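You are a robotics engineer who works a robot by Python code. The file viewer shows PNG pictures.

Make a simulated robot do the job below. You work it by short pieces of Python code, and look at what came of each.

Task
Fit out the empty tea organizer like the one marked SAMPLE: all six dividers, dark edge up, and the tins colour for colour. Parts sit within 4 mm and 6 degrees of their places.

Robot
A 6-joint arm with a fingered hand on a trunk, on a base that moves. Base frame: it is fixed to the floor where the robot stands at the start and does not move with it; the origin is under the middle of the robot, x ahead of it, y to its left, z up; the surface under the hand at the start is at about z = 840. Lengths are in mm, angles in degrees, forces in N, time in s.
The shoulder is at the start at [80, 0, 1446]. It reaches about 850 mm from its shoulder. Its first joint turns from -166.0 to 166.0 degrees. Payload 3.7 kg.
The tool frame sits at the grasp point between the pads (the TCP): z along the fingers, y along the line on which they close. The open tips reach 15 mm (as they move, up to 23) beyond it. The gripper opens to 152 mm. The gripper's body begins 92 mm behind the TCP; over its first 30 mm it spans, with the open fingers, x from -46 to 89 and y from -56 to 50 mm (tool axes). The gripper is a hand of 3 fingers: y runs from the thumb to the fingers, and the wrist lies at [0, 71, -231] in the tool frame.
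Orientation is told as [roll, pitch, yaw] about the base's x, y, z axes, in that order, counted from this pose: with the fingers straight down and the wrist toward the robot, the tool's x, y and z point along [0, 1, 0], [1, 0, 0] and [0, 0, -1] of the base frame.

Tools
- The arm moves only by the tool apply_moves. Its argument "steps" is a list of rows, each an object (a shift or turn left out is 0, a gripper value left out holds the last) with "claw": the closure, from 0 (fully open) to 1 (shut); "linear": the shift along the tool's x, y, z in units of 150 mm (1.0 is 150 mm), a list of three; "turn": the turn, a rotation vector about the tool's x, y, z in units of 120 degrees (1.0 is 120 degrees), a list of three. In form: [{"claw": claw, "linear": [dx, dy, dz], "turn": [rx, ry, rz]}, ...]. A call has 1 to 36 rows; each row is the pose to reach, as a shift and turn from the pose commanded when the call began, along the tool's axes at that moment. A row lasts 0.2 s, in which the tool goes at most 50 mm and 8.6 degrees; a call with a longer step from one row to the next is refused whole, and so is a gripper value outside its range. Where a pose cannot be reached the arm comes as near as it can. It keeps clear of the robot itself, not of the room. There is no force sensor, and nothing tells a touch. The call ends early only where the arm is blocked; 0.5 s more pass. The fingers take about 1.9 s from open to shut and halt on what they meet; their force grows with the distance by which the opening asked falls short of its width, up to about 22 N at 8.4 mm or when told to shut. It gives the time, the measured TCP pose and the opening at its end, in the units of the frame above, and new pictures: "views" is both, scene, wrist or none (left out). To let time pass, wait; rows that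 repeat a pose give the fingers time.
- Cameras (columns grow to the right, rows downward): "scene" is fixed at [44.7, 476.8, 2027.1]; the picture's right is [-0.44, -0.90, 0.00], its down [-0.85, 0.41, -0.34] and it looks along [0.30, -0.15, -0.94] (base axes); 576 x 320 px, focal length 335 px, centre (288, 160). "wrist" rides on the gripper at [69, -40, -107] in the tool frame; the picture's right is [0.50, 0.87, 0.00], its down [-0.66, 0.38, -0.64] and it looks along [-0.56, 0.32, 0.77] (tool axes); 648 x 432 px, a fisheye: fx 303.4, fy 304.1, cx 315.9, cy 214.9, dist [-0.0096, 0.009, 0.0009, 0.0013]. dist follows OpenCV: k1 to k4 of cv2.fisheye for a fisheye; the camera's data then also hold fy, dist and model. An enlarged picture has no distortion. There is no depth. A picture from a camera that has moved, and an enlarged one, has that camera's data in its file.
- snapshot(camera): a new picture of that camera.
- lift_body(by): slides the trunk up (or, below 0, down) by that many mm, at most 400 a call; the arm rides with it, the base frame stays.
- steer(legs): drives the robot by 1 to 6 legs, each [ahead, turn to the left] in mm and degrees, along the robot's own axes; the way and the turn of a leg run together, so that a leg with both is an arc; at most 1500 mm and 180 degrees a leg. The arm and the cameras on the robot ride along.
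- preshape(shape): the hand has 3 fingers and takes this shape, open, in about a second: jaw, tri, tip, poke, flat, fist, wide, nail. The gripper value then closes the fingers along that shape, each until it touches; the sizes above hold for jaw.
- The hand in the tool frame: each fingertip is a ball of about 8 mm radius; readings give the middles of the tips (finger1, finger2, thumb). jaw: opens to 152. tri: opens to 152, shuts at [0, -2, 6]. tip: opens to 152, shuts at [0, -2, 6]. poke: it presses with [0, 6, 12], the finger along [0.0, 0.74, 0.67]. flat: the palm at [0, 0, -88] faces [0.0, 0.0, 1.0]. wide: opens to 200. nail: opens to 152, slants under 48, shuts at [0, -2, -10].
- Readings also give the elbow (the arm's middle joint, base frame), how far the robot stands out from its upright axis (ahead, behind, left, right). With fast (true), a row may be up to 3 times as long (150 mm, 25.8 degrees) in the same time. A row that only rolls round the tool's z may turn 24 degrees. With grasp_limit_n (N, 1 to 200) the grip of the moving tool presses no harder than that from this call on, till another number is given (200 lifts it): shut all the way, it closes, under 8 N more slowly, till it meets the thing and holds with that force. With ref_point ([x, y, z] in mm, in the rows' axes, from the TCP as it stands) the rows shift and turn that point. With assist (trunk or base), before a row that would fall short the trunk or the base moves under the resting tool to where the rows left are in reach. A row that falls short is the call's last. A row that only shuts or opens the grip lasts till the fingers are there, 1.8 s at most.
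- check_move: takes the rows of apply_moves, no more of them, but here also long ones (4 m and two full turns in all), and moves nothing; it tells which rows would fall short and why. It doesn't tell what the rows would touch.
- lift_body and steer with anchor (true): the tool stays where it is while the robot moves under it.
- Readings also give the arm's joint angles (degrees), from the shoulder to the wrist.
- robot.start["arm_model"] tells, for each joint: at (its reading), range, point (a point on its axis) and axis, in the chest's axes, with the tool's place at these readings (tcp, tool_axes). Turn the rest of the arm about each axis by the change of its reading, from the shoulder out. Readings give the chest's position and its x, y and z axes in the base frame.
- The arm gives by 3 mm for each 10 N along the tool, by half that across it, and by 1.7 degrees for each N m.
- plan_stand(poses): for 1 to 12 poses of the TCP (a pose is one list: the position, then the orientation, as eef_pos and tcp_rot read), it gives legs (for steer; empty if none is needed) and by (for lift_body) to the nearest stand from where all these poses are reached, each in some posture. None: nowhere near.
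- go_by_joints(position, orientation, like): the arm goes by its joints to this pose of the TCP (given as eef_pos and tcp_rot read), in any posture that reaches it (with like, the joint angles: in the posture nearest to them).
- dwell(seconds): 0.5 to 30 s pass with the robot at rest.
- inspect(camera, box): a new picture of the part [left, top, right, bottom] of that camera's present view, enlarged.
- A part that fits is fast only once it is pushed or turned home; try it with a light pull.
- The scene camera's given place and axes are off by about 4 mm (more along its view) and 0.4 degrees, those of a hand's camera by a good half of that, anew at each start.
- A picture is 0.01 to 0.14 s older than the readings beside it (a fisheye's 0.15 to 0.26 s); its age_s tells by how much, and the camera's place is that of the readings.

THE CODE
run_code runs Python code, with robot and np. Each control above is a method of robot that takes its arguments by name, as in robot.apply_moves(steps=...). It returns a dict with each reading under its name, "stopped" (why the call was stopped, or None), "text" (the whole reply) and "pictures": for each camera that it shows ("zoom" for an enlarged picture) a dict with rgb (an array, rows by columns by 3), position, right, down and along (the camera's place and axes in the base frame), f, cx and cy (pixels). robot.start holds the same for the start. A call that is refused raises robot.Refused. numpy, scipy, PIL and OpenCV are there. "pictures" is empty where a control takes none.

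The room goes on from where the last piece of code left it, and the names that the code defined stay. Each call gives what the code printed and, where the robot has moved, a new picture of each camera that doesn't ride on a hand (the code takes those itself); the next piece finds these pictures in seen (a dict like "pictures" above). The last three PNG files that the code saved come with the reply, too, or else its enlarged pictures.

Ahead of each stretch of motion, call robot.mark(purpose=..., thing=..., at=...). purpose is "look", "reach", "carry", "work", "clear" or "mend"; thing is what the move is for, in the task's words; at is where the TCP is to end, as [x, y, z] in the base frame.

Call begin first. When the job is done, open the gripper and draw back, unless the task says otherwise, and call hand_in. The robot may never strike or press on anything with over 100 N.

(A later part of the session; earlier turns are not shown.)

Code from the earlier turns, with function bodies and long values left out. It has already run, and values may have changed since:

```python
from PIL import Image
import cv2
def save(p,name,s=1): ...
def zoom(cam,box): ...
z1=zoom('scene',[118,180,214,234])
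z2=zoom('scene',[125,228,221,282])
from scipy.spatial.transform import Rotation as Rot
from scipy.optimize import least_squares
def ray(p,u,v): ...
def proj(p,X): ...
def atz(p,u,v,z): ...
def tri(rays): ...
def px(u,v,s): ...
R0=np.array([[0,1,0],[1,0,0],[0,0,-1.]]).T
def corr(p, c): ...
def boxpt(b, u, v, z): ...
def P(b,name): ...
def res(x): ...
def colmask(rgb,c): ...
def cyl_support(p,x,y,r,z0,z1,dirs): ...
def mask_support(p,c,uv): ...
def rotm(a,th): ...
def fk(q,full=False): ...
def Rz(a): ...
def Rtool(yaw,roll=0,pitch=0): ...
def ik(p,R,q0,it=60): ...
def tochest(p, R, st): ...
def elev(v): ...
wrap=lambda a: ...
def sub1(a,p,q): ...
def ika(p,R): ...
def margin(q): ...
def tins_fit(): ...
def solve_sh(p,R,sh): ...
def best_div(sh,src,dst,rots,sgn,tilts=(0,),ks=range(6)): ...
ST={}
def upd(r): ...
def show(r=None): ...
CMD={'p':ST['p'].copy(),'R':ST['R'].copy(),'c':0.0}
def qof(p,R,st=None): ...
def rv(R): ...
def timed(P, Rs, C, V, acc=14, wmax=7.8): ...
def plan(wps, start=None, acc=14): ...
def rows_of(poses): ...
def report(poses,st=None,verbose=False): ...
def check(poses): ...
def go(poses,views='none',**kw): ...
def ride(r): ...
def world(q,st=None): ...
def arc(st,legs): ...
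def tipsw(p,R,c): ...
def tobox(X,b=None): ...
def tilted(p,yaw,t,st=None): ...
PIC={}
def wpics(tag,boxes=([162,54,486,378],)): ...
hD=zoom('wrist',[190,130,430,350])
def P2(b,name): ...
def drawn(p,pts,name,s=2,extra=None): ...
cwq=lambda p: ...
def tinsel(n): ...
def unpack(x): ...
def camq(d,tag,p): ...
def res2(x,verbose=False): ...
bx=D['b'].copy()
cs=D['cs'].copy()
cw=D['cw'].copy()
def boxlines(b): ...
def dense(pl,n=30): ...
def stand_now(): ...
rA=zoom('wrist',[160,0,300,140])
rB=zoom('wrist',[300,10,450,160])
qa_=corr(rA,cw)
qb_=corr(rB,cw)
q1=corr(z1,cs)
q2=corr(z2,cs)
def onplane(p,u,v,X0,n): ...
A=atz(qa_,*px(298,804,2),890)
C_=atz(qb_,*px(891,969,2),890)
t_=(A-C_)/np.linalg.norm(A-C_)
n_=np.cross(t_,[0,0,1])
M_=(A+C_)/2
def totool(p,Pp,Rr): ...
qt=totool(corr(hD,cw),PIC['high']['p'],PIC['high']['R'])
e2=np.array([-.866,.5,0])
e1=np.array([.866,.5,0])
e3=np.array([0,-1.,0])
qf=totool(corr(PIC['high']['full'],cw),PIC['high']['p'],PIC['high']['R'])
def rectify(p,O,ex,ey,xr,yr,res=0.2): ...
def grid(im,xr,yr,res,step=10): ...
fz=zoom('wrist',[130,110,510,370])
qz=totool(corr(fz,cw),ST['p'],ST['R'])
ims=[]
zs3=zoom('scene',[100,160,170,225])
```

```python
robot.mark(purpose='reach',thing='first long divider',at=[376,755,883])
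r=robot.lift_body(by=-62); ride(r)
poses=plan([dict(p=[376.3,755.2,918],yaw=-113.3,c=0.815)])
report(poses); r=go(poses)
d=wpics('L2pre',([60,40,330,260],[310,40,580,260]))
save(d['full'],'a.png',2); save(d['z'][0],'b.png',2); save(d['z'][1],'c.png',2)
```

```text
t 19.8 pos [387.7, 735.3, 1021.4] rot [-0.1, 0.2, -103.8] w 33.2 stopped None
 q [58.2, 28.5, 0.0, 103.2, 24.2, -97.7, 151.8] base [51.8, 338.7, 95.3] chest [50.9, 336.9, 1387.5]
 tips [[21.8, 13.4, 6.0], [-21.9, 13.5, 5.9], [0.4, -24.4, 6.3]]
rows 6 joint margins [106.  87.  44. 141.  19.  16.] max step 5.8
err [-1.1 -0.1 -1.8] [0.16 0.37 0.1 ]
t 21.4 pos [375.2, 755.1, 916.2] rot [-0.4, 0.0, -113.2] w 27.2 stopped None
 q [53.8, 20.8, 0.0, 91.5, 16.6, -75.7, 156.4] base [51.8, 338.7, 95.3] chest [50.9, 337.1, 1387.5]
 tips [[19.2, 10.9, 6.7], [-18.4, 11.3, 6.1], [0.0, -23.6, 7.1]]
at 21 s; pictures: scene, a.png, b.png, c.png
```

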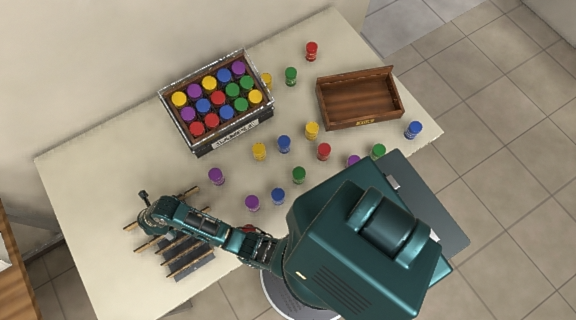

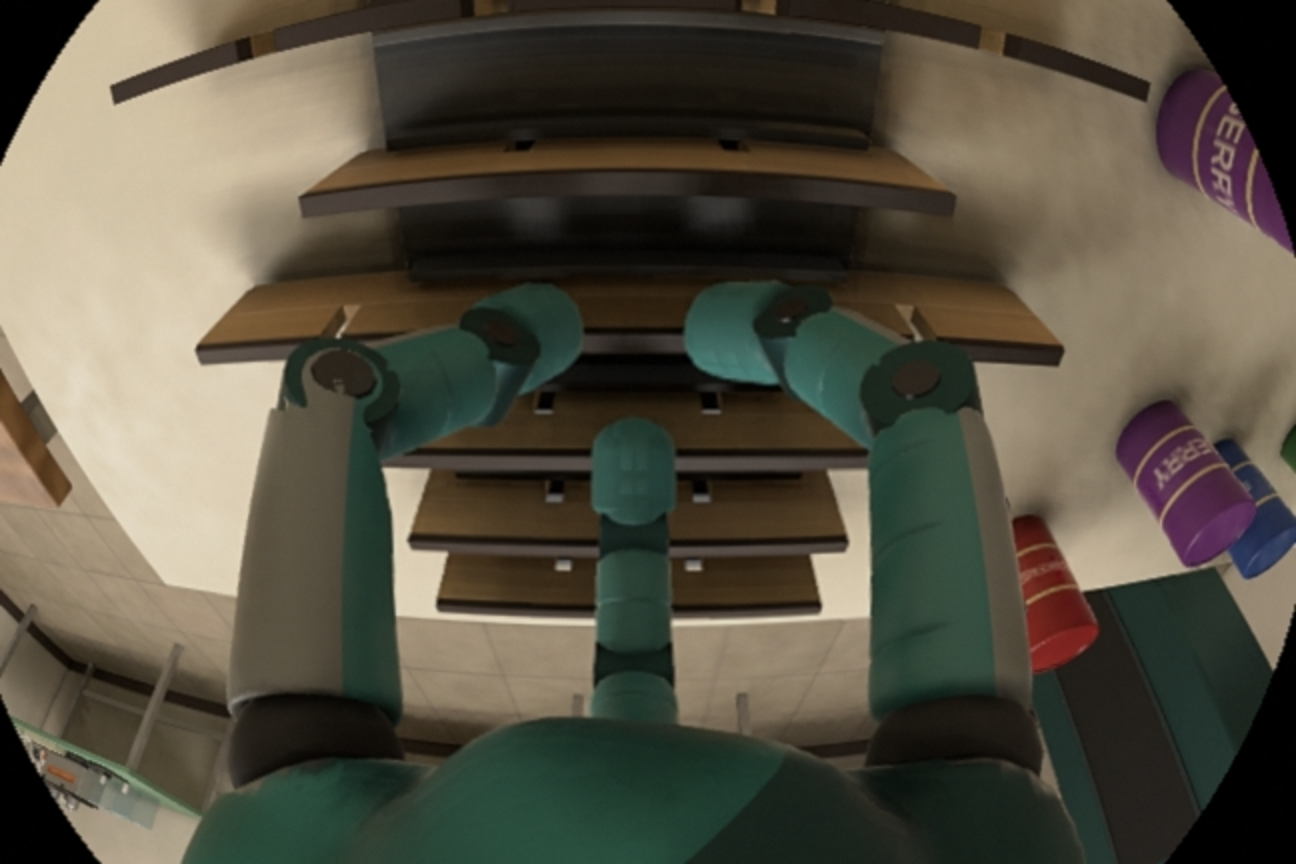

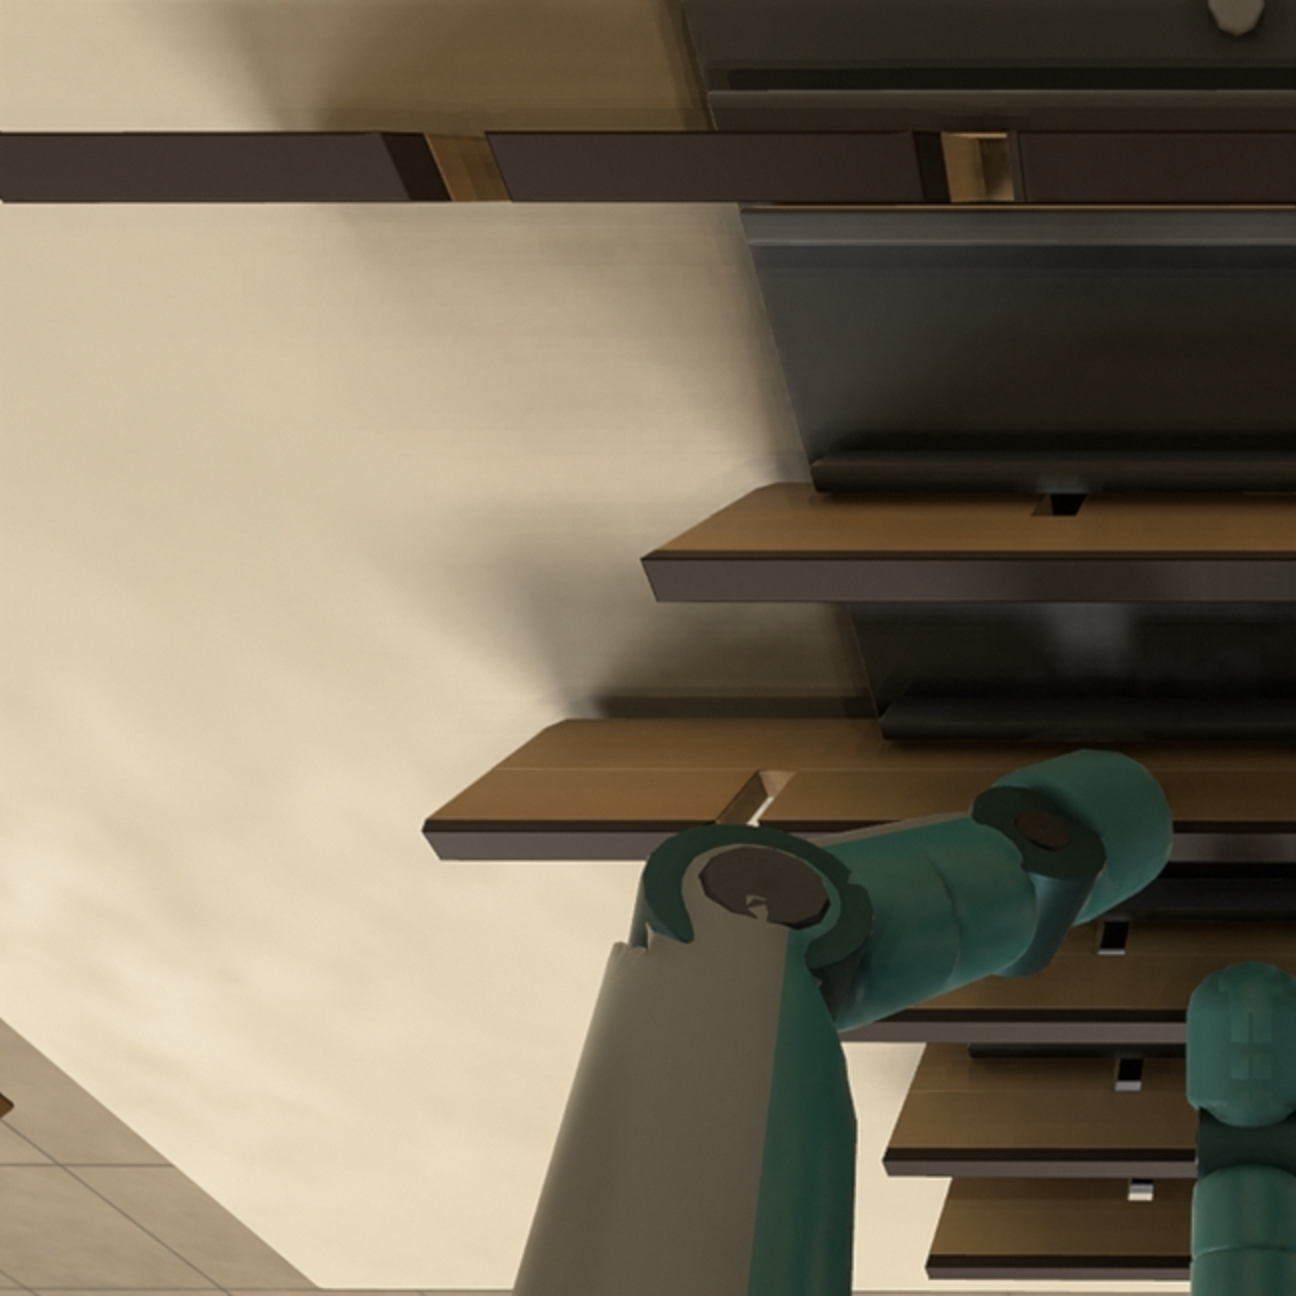

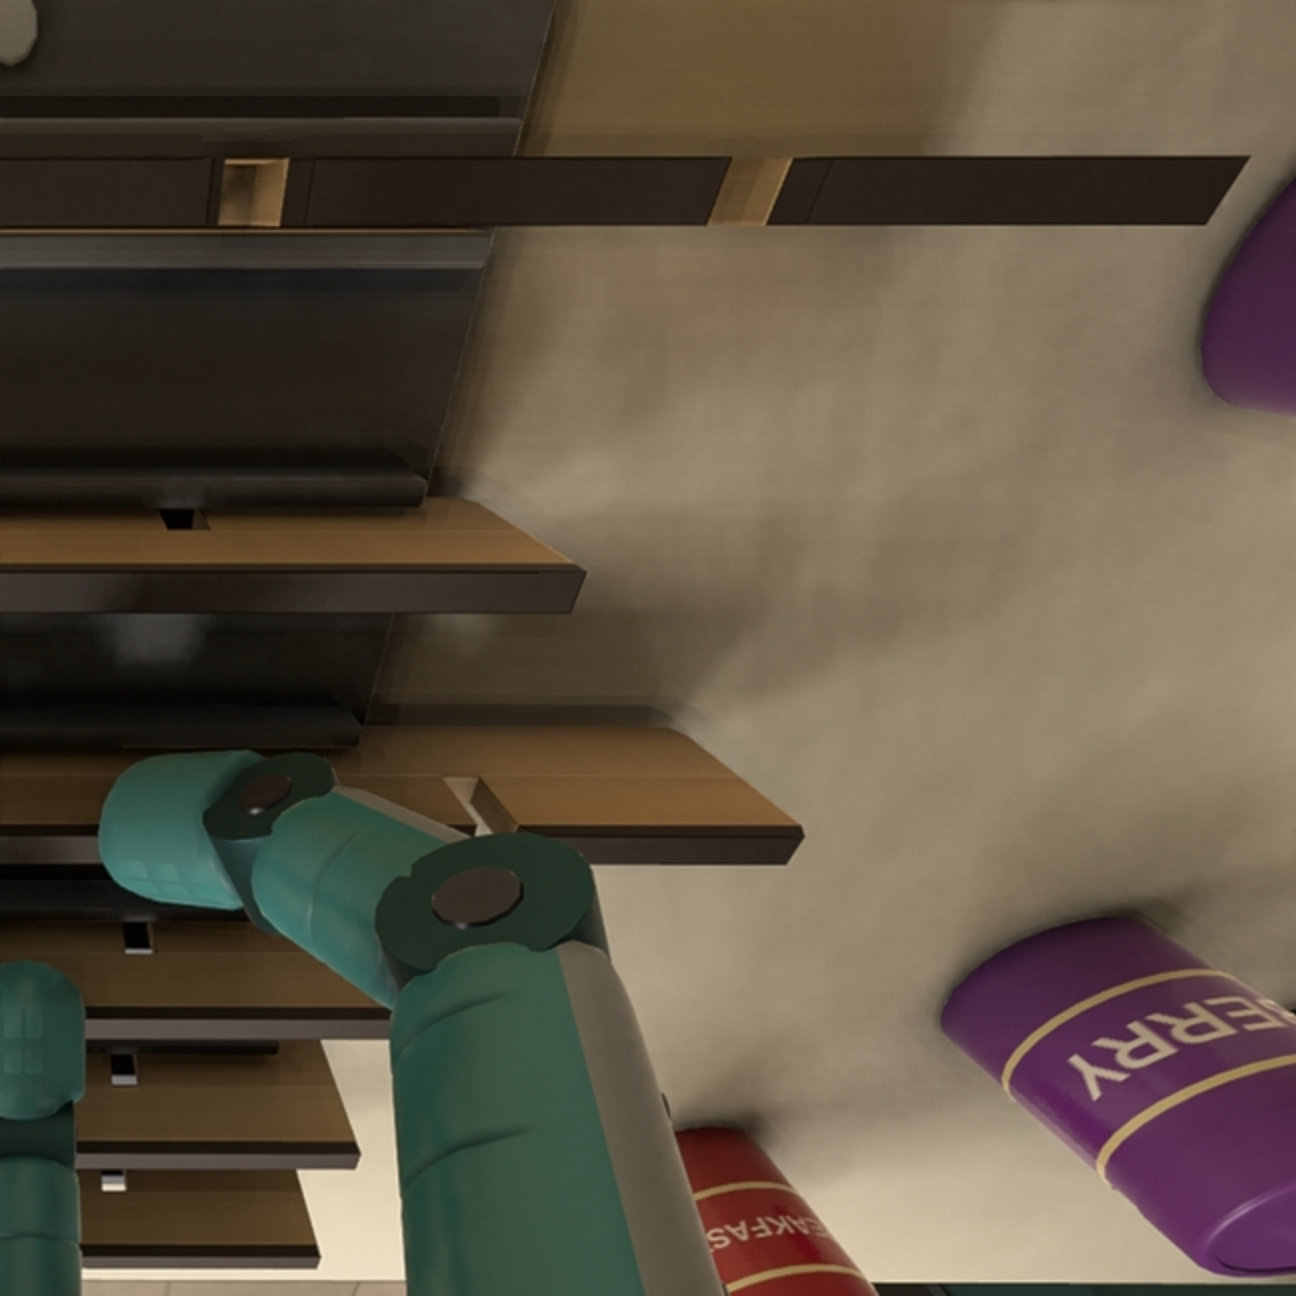

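```python
pL,pR=PIC['L2pre']['z']
pairs={'L2 lb':(rA,298,804,pL,422,831),'L2 lf':(rA,305,848,pL,441,860),'L2 rb':(rB,891,969,pR,805,835),'L2 rf':(rB,875,1006,pR,787,864),
'S1 lb':(rA,654,541,pL,640,560),'S1 lf':(rA,656,586,pL,657,601),'S1 rb':(rB,644,608,pR,586,572),'S1 rf':(rB,632,653,pR,571,612),'L1 rb':(rB,1160,320,pR,1250,156),'L1 rf':(rB,1139,372,pR,1207,224)}
TP={}
for k,(a,u,v,b,u2,v2) in pairs.items():
    X,e=tri([ray(corr(a,cw),*px(u,v,2)),ray(corr(b,cw),*px(u2,v2,2))]); TP[k]=X; print(k,X,np.round(e,2))
for n in ('L2','S1'):
    l=(TP[n+' lb']+TP[n+' lf'])/2; r_=(TP[n+' rb']+TP[n+' rf'])/2
    print(n,(l+r_)/2,np.linalg.norm(l-r_),np.degrees(np.arctan2(-(l-r_)[0],(l-r_)[1])))
for z in (883,885,887):
    Q_={k:atz(corr(b,cw),*px(u2,v2,2),z) for k,(a,u,v,b,u2,v2) in pairs.items()}
    for n in ('L2','S1'):
        l=(Q_[n+' lb']+Q_[n+' lf'])/2; r_=(Q_[n+' rb']+Q_[n+' rf'])/2
        print(z,n,(l+r_)/2,np.linalg.norm(l-r_).round(1),np.degrees(np.arctan2(-(l-r_)[0],(l-r_)[1])).round(2),np.linalg.norm(Q_[n+' lb']-Q_[n+' lf']).round(2))
X0=atz(corr(pL,cw),*px(422,831,2),885); X1=atz(corr(pR,cw),*px(805,835,2),885); t_=(X0-X1)/np.linalg.norm(X0-X1); n_=np.cross(t_,[0,0,1]); M_=(X0+X1)/2
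for nm,q,u,v in [('bottom',pL,567,719),('cham',pL,545,728),('slot',pL,760,770),('slot',pL,796,771),('slot',pR,445,778),('slot',pR,479,778),('bottom',pR,668,728),('cham',pR,688,736)]:
    X=onplane(corr(q,cw),*px(u,v,2),M_,n_); print(nm,((X-M_)@t_).round(1),(X[2]-885).round(1))
```

```text
L2 lb [360.15 891.94 887.8 ] [0.35 0.35]
L2 lf [353.9  891.74 887.21] [0.54 0.54]
L2 rb [389.82 615.   880.33] [0.63 0.63]
L2 rf [383.78 614.5  880.67] [0.51 0.51]
S1 lb [409.85 841.18 890.65] [0.48 0.48]
S1 lf [404.36 840.85 889.99] [0.44 0.44]
S1 rb [426.95 676.3  878.71] [0.38 0.38]
S1 rf [420.98 675.31 878.3 ] [0.3 0.3]
L1 rb [478.68 625.1  880.23] [0.16 0.16]
L1 rf [472.77 624.36 880.34] [0.11 0.11]
L2 [371.91 753.29 884.  ] 278.76945086890703 6.131959400638741
S1 [415.53 758.41 884.41] 166.48174589733026 5.827262611250945
883 L2 [370.78 756.99 883.  ] 280.8 6.84 5.89
883 S1 [414.72 762.1  883.  ] 168.0 6.8 5.64
885 L2 [372.02 757.1  885.  ] 276.7 6.84 5.81
885 S1 [415.33 762.14 885.  ] 165.6 6.8 5.56
887 L2 [373.26 757.21 887.  ] 272.7 6.84 5.72
887 S1 [415.94 762.17 887.  ] 163.2 6.8 5.48
bottom 138.8 -44.3
cham 140.8 -40.0
slot 89.7 -22.0
slot 82.8 -21.6
slot -83.3 -20.9
slot -89.8 -20.9
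bottom -138.1 -43.2
cham -140.1 -39.3
at 21 s; pictures: none, as the robot has not moved
```

```python
def aim(p,R):
    # command that should make the measured pose equal (p,R), given the present offset
    return np.array(p,float)-(ST['p']-CMD['p']), (ST['R']@CMD['R'].T).T@R
p_,R_=aim([375.4,756.8,882.5],Rtool(6.84-120))
poses=plan([dict(p=p_+[0,0,22],R=R_,v=20,r=8),dict(p=p_,R=R_,v=12)])
report(poses); r=go(poses)
d=wpics('L2at',([200,110,440,300],)); save(d['z'][0],'a.png',2)
```

```text
rows 3 joint margins [111.  86.  57. 148.  42.  16.] max step 2.9
err [-1.6 -1.5 -2. ] [0.17 0.14 0.06]
t 22.4 pos [374.9, 755.4, 882.3] rot [0.2, 0.1, -113.2] w 27.2 stopped None
 q [53.4, 19.5, 0.0, 86.0, 16.6, -69.1, 154.5] base [51.8, 338.7, 95.3] chest [50.8, 337.0, 1387.5]
 tips [[19.2, 10.9, 6.7], [-18.4, 11.3, 6.1], [0.0, -23.6, 7.1]]
at 22 s; pictures: scene, a.png
```

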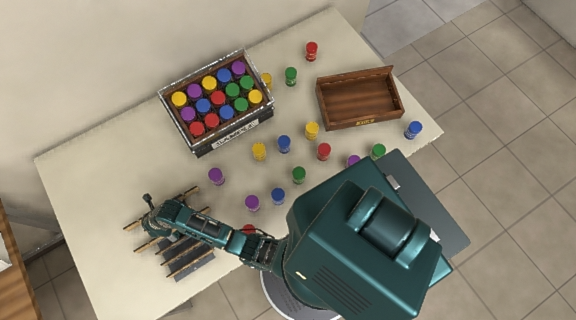

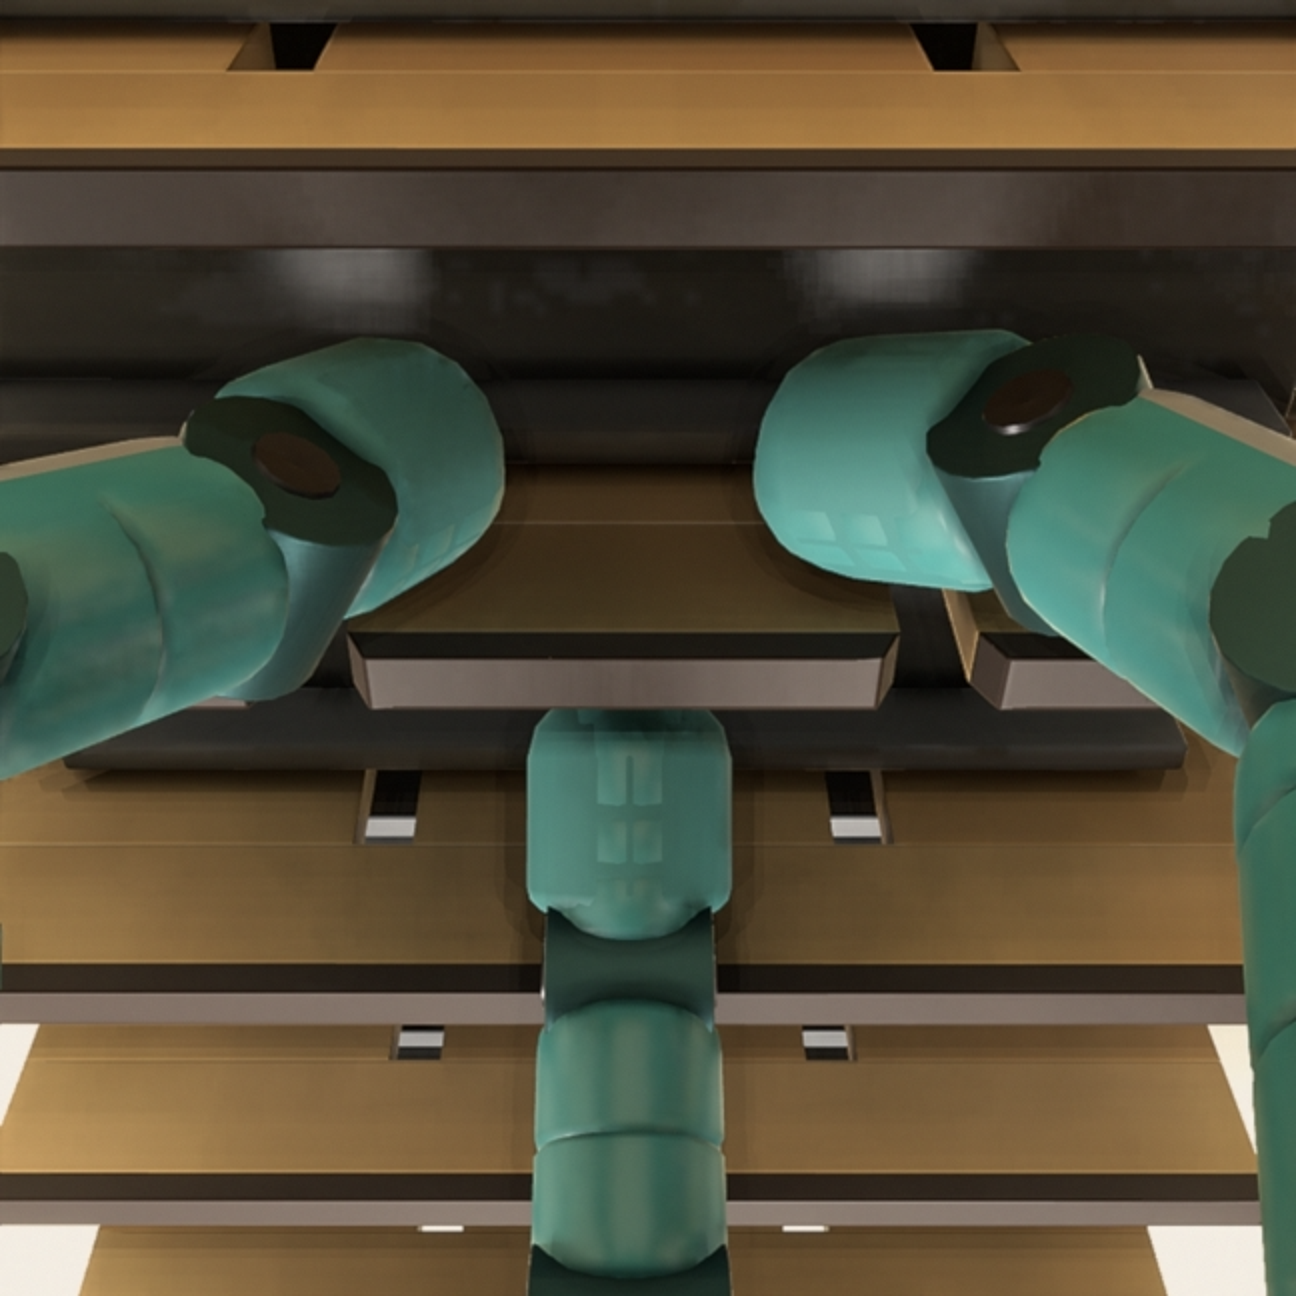

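```python
def grip(c,**kw): return go([(CMD['p'].copy(),CMD['R'].copy(),c)],**kw)
r=grip(1.0)
d=wpics('L2grip',([200,110,440,300],)); save(d['z'][0],'a.png',2); save(d['full'],'b.png',2)
```

```text
err [-1.7 -1.5 -2.1] [0.17 0.14 0.06]
t 23.7 pos [374.8, 755.4, 882.2] rot [0.2, 0.1, -113.2] w 2.4 stopped None
 q [53.3, 19.5, 0.0, 86.1, 16.6, -69.1, 154.5] base [51.8, 338.7, 95.3] chest [50.9, 337.2, 1387.5]
 tips [[6.2, 4.4, 4.7], [-12.3, 7.1, 6.6], [0.7, -7.3, 6.8]]
at 24 s; pictures: scene, a.png, b.png
```

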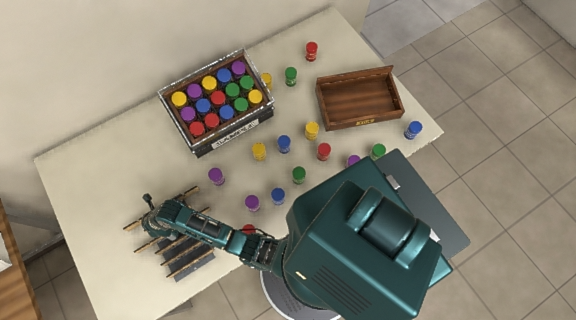

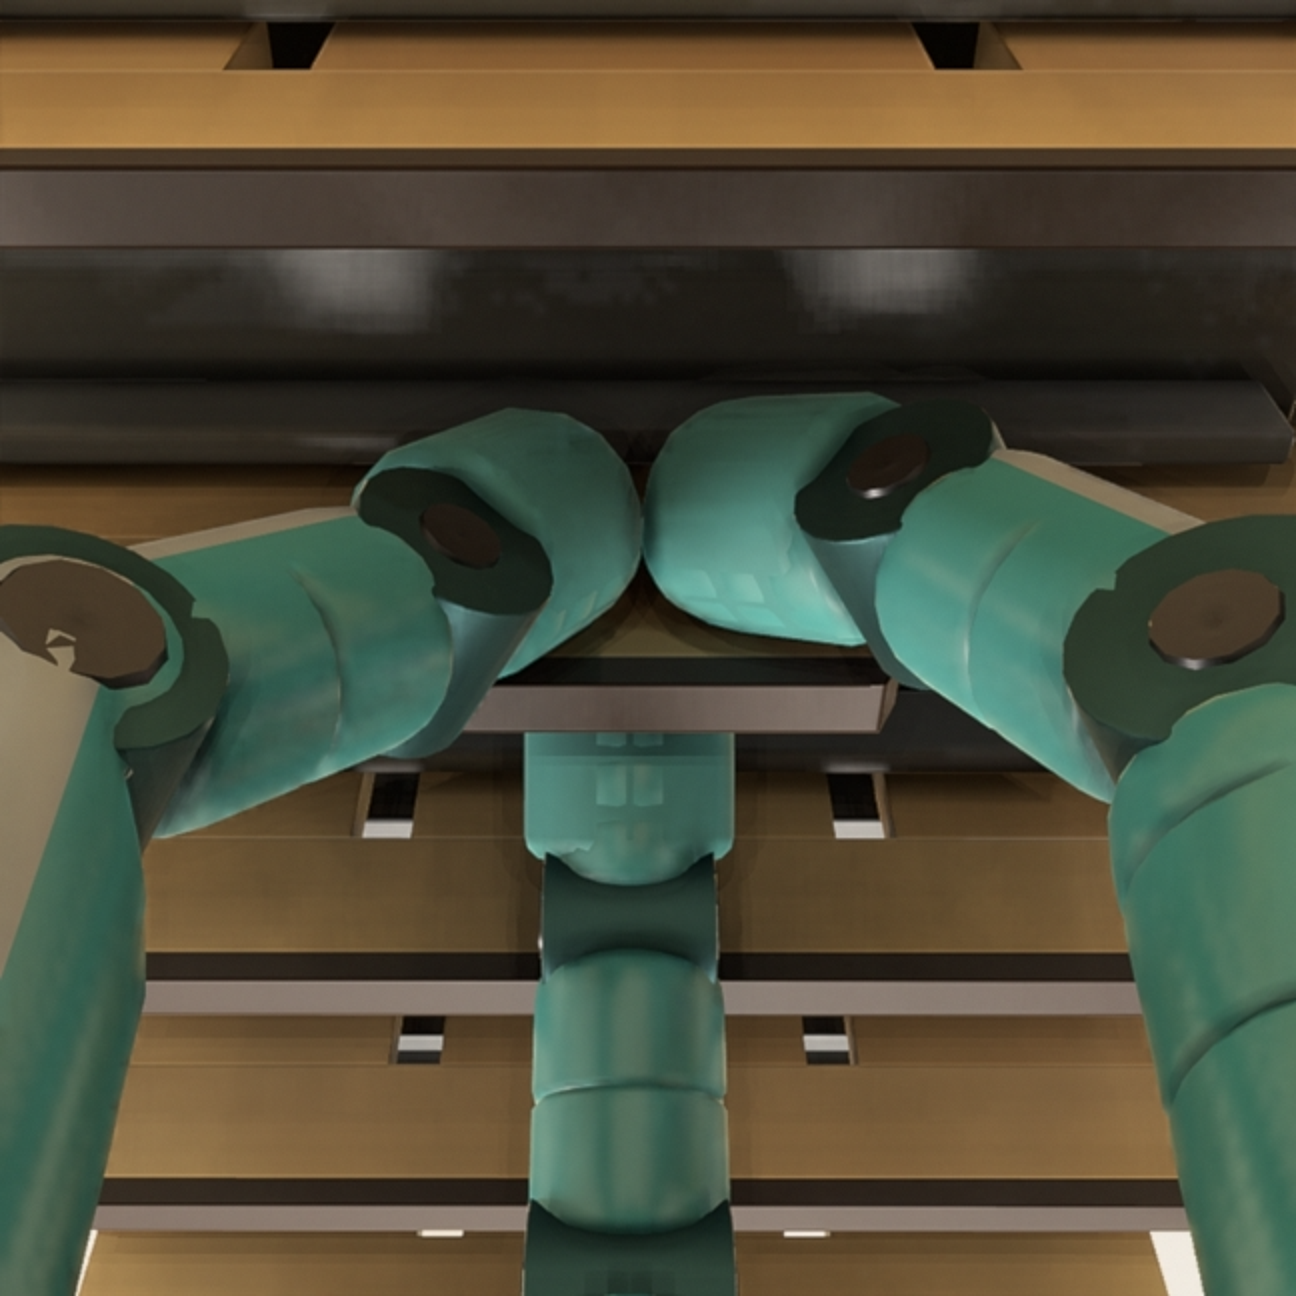

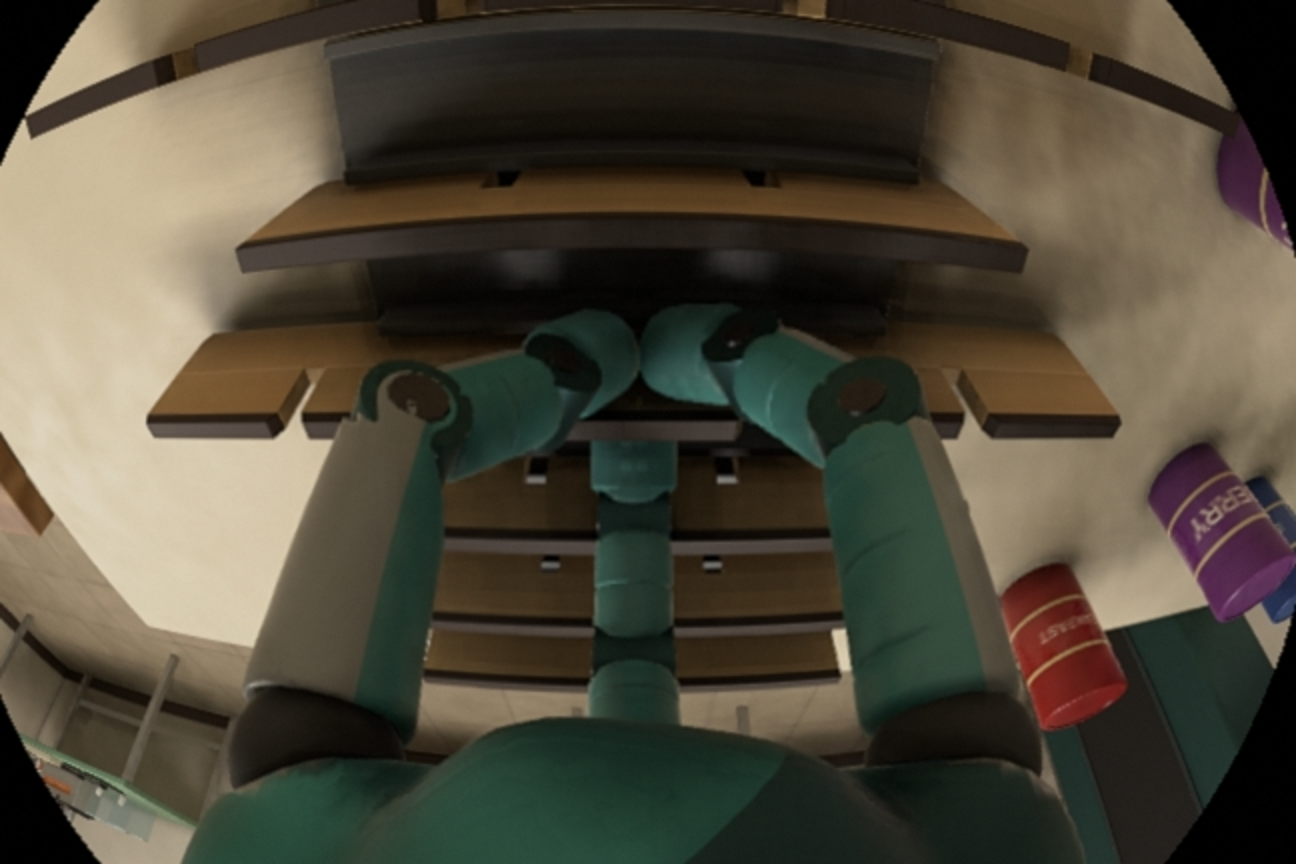

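```python
robot.mark(purpose='carry',thing='first long divider',at=[509,-65,886])
p0=CMD['p'].copy()
poses=plan([dict(p=p0+[2,0.2,4],v=6,r=2),dict(p=p0+[2,0.2,20],v=10,r=4),dict(p=p0+[2,0.2,60],v=30,r=20),dict(p=p0+[22,0,112],v=35)])
report(poses); r=go(poses)
d=wpics('L2up',([40,110,280,280],[370,110,610,280])); save(d['full'],'a.png',2); save(d['z'][0],'b.png',2); save(d['z'][1],'c.png',2)
```

```text
rows 7 joint margins [109.  86.  50. 148.  27.  14.] max step 4.9
err [-1.5 -0.3 -2.9] [0.21 0.24 0.06]
t 25.6 pos [397.0, 756.6, 993.4] rot [0.1, 0.1, -113.2] w 3.4 stopped None
 q [55.4, 28.1, 0.0, 97.0, 16.7, -88.3, 158.4] base [51.8, 338.7, 95.3] chest [50.6, 337.1, 1387.5]
 tips [[6.2, 3.3, 4.8], [-12.3, 7.1, 6.6], [-0.2, -6.5, 4.9]]
at 26 s; pictures: scene, a.png, b.png, c.png
```

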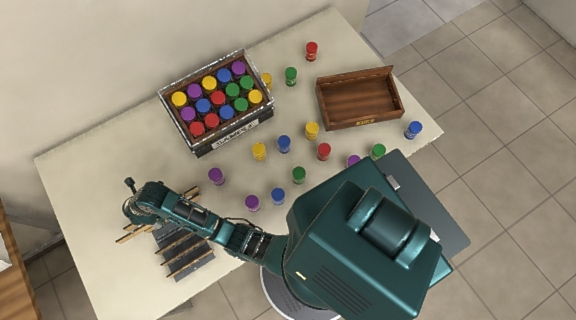

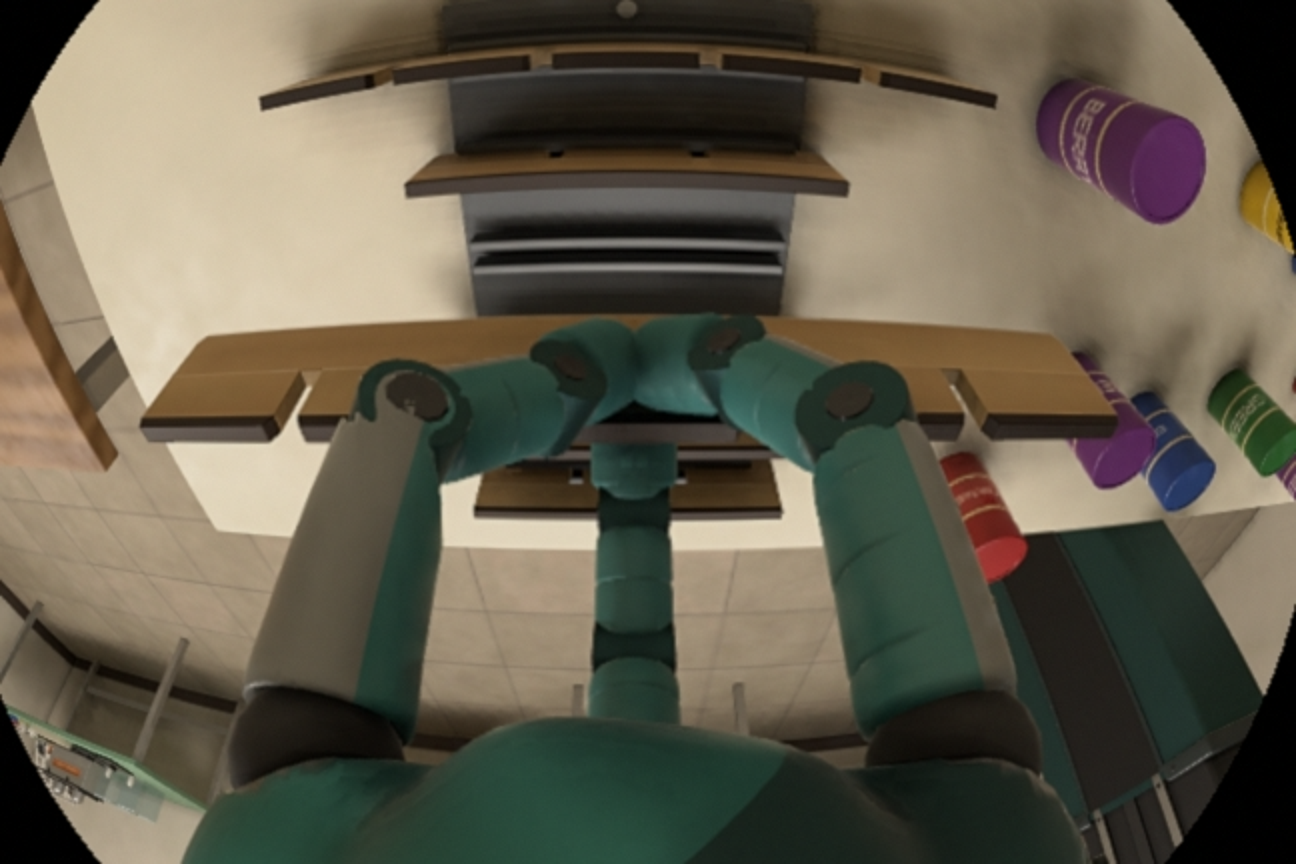

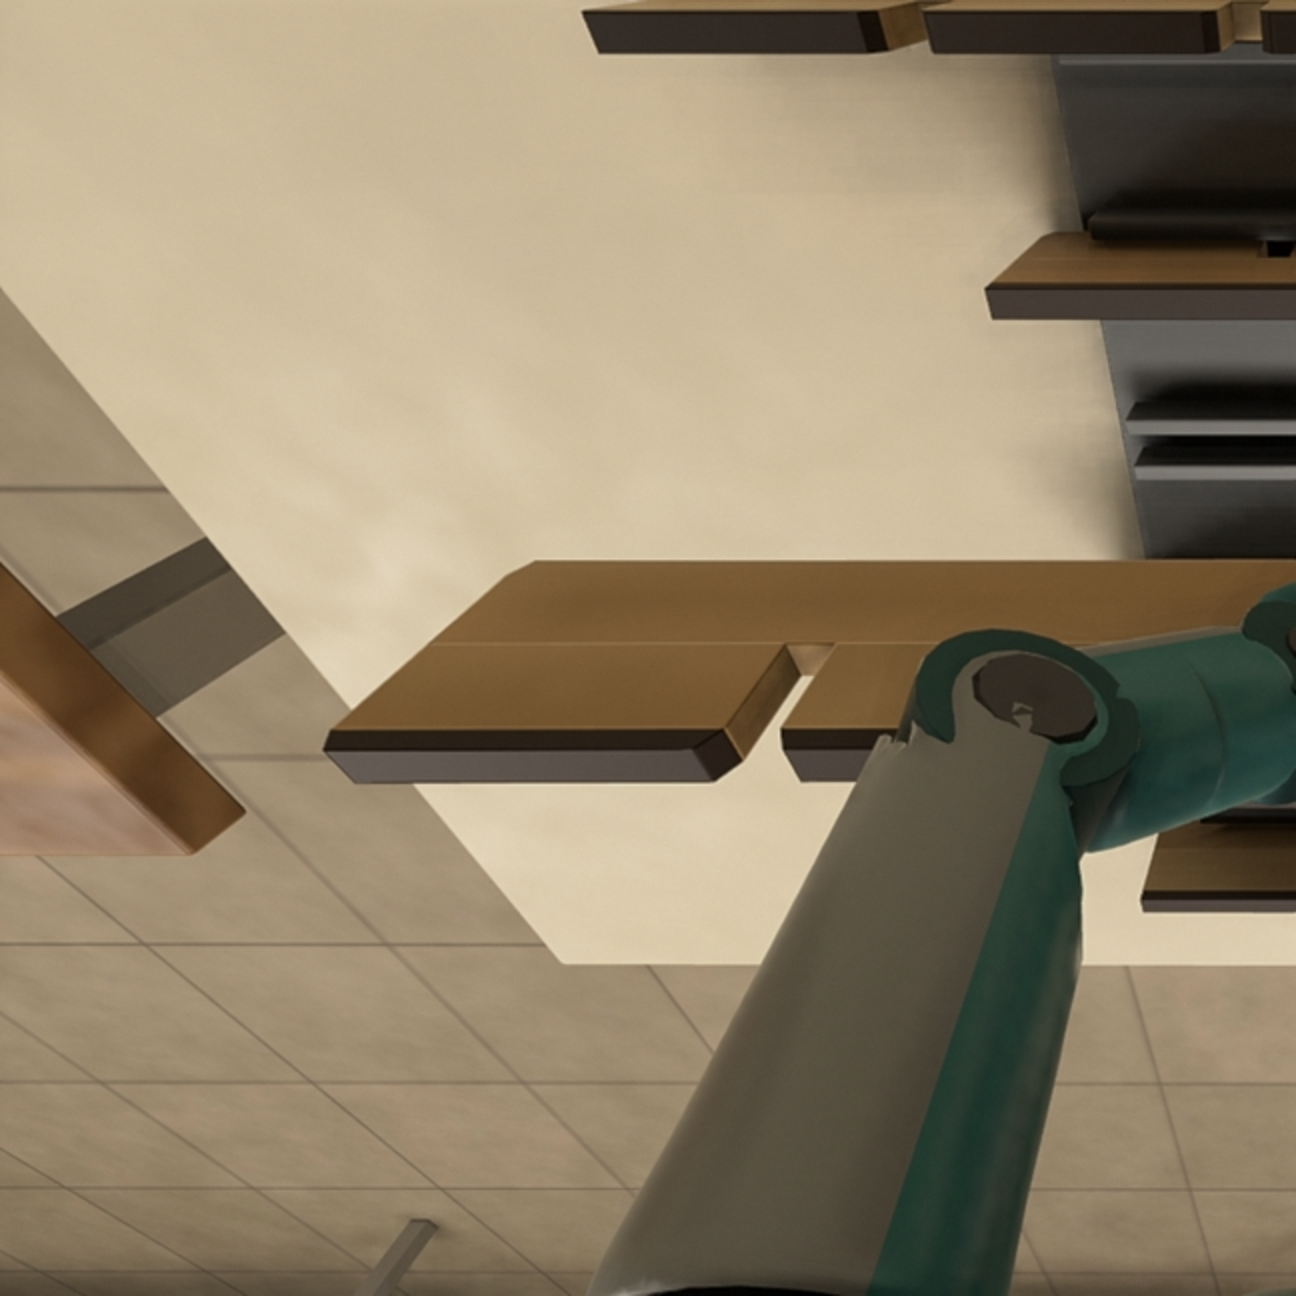

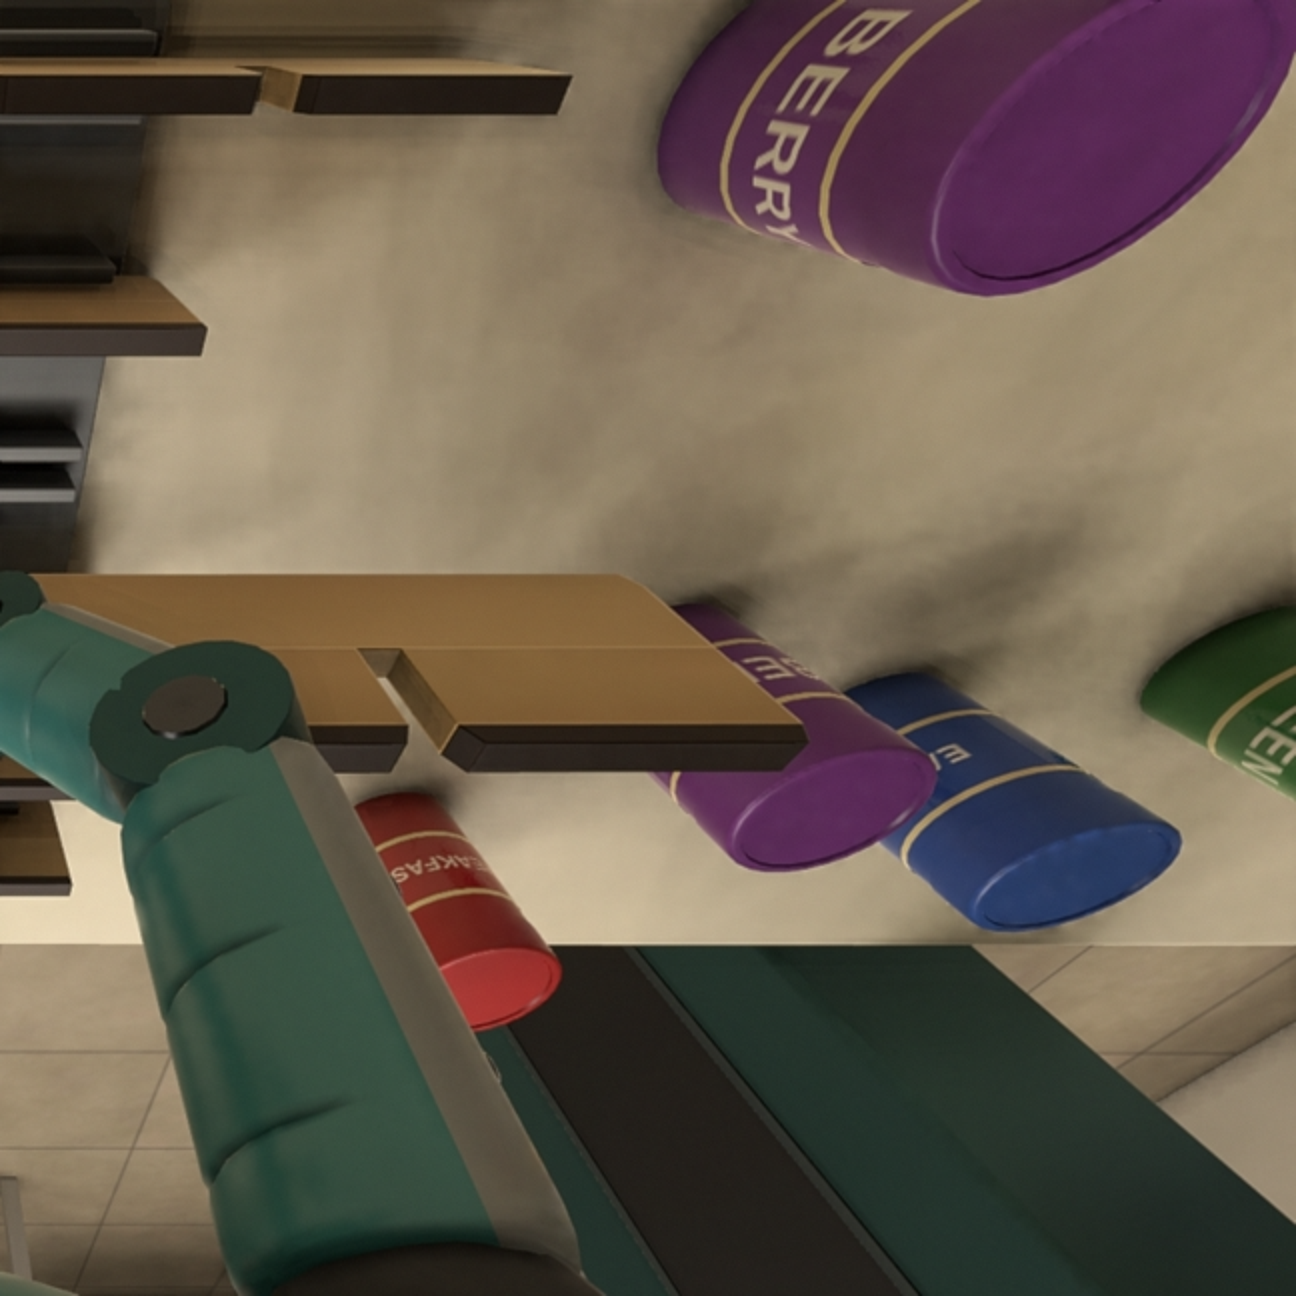

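```python
LP=279.3
def fit_plate(d,pts,L=LP,verbose=True,fixed=None):
    # plate frame: x to the picture's right along the plate, y away from the camera, z up; origin at the top of the near face's middle
    Rn=np.stack([[.5,.866025,0],[-.866025,.5,0],[0,0,-1.]],1)
    if np.linalg.det(Rn)<0: Rn[:,0]*=-1
    def model(x,n,s):
        H,Hm,cx_,cz,sa,sb,t=x[6:13]
        return {'tn':[s*L/2,0,0],'tf':[s*L/2,t,0],'mid':[s*L/2,0,-Hm],'ce':[s*L/2,0,-H+cz],'cb':[s*(L/2-cx_),0,-H],'so':[s*sa,0,-Hm],'si':[s*sb,0,-Hm]}[n]
    def f(x):
        Rm=Rn@Rot.from_rotvec(np.radians(x[3:6])).as_matrix(); r=[]
        for p,n,s,u,v in pts:
            q=totool(corr(p,cw),d['p'],d['R']); r+=list(proj(q,x[:3]+Rm@np.array(model(x,n,s)))[0]-px(u,v,2))
        if fixed is not None: r+=list((x[6:]-fixed)*20)
        return np.array(r)
    s=least_squares(f,np.r_[0,0,0,0,0,0,43,21,3,4,90,83,6]); x=s.x
    Rm=Rn@Rot.from_rotvec(np.radians(x[3:6])).as_matrix()
    if verbose: print('x',x,'\nres',s.fun.round(1),'\nRn',Rn.round(2).tolist())
    return x[:3]+Rm@[0,x[12]/2,0],Rm,x[6:]
d=PIC['L2up']; a,b=d['z']
sL=1  # sign of the picture's left end is settled below
Rn=np.stack([[.5,.866025,0],[-.866025,.5,0],[0,0,-1.]],1); sL=1 if np.linalg.det(Rn)<0 else -1; print(sL)
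pts=[(a,'tn',sL,323,750),(a,'tf',sL,356,783),(a,'mid',sL,433,645),(a,'ce',sL,510,574),(a,'cb',sL,536,561),(a,'so',sL,785,643),(a,'si',sL,834,643),
(b,'tn',-sL,808,742),(b,'tf',-sL,790,770),(b,'mid',-sL,715,648),(b,'ce',-sL,645,586),(b,'cb',-sL,620,575),(b,'so',-sL,402,649),(b,'si',-sL,358,649)]
Pt,Rt,dims=fit_plate(d,pts); print(Pt,Pt@e2)
```

```text
1
x [-2.57  1.24 -2.93 -5.26 -0.51 -0.27 41.78 21.28  2.32  3.19 90.19 83.24  5.5 ] 
res [ 0.1  0.3 -0.7 -1.3  0.6 -0.  -0.5 -0.2  0.3  0.3  0.1  0.6  0.1  0.6  2.6  0.3 -2.4 -0.3 -1.   0.3  0.2 -0.5  0.4 -0.4  0.1  0.1  0.1  0.1] 
Rn [[-0.5, -0.87, 0.0], [-0.87, 0.5, 0.0], [-0.0, 0.0, -1.0]]
[-4.95  2.6  -2.68] 5.5844367272516315
at 26 s; pictures: none, as the robot has not moved
```

```python
def pose_for(Pt,Rt,top,yaw):
    # tool pose that puts the plate's top middle at `top`, upright, its y axis (away from the camera) along `yaw`
    y=Rz(yaw)[:,0]; z=np.array([0,0,1.]); Rw=np.stack([np.cross(y,z),y,z],1)
    R=Rw@Rt.T; return np.array(top)-R@Pt,R
robot.mark(purpose='carry',thing='first long divider',at=[512,-66,886])
r=robot.steer(legs=[[-300,0]]); ride(r)
pT,RT=pose_for(Pt,Rt,boxpt(bx,0,-28.9,948),bx[2]+180); print(pT,Rot.from_matrix(RT@R0.T).as_euler('xyz',degrees=True))
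poses=plan([dict(p=[495,130,995],yaw=-127,r=90),dict(p=pT+[0,0,30],R=RT,r=25),dict(p=pT+[1.5,0.5,2.5],R=RT,v=20)])
report(poses,verbose=True)
pI,RI=pose_for(Pt,Rt,boxpt(bx,0,-28.9,886),bx[2]+180); print(qof(pI,RI))
check(poses+[(pI,RI,1.0)])
```

```text
t 28.3 pos [427.9, 452.6, 992.9] rot [0.2, 0.1, -113.3] w 3.4 stopped None
 q [55.4, 28.1, 0.0, 97.0, 16.7, -88.3, 158.4] base [80.2, 35.1, 95.5] chest [79.9, 34.1, 1386.0]
 tips [[6.2, 3.3, 4.8], [-12.3, 7.1, 6.6], [-0.2, -6.5, 4.9]]
[511.   -65.86 944.82] [  -4.31   -3.06 -134.34]
[432. 442. 996.] [   0.   -0. -114.] 1.0 [ 57.  28.  98.  17. -89. 158.]
[436. 419. 996.] [   0.   -0. -115.] 1.0 [ 59.  26. 101.  18. -91. 157.]
[444. 382. 996.] [   0.   -0. -116.] 1.0 [ 64.  24. 105.  20. -93. 155.]
[453. 338. 996.] [   0.   -0. -118.] 1.0 [ 70.  22. 108.  22. -96. 153.]
[462. 294. 995.] [   0.   -0. -120.] 1.0 [ 77.  21. 111.  25. -98. 150.]
[471. 250. 995.] [   0.   -0. -122.] 1.0 [  83.   20.  112.   28. -100.  147.]
[479. 206. 995.] [   0.   -0. -124.] 1.0 [  90.   20.  112.   31. -102.  144.]
[487. 162. 994.] [  -0.   -0. -126.] 1.0 [  97.   21.  110.   33. -103.  140.]
[494. 117. 992.] [  -1.   -0. -127.] 1.0 [ 103.   22.  107.   35. -105.  137.]
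[499.  73. 989.] [  -1.   -1. -129.] 1.0 [ 109.   24.  103.   37. -106.  133.]
[503.  28. 985.] [  -2.   -2. -131.] 1.0 [ 115.   27.   98.   38. -106.  129.]
[507. -16. 980.] [  -3.   -2. -132.] 1.0 [ 120.   30.   91.   38. -106.  125.]
[510. -52. 975.] [  -4.   -3. -134.] 1.0 [ 124.   33.   84.   38. -106.  122.]
[512. -65. 957.] [  -4.   -3. -134.] 1.0 [ 125.   33.   79.   38. -103.  118.]
[512. -65. 947.] [  -4.   -3. -134.] 1.0 [ 125.   33.   78.   37. -101.  117.]
rows 15 joint margins [ 39.  86.  35. 126.   9.  14.] max step 6.8
[125.07  31.43  66.85  36.59 -91.09 109.48]
every row is in reach
fingertips at the last pose, as now bent (base frame): [[510.0, -72.0, 874.0], [494.0, -62.0, 873.0], [512.0, -61.0, 873.0]]
at 28 s; pictures: scene
```

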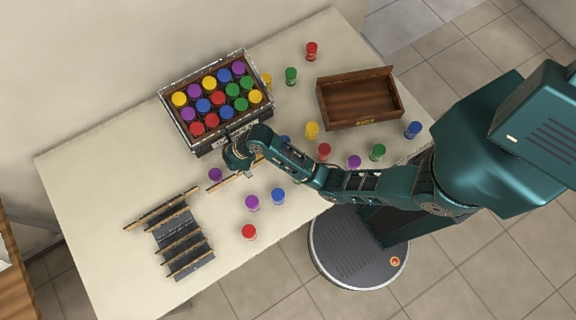

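```python
r=go(poses)
d=wpics('L2over',([40,70,280,280],[370,70,610,280])); save(d['full'],'a.png',2); save(d['z'][0],'b.png',2); save(d['z'][1],'c.png',2)
```

```text
err [-0.3  0.2 -2. ] [0.02 0.52 0.32]
t 31.8 pos [512.2, -65.2, 945.3] rot [-4.7, -3.4, -134.0] w 3.4 stopped None
 q [124.9, 33.2, 0.0, 77.1, 37.2, -101.2, 117.0] base [80.2, 35.1, 95.5] chest [80.0, 33.6, 1386.0]
 tips [[6.2, 3.3, 4.8], [-11.2, 6.7, 7.3], [-0.2, -6.5, 4.9]]
at 32 s; pictures: scene, a.png, b.png, c.png
```

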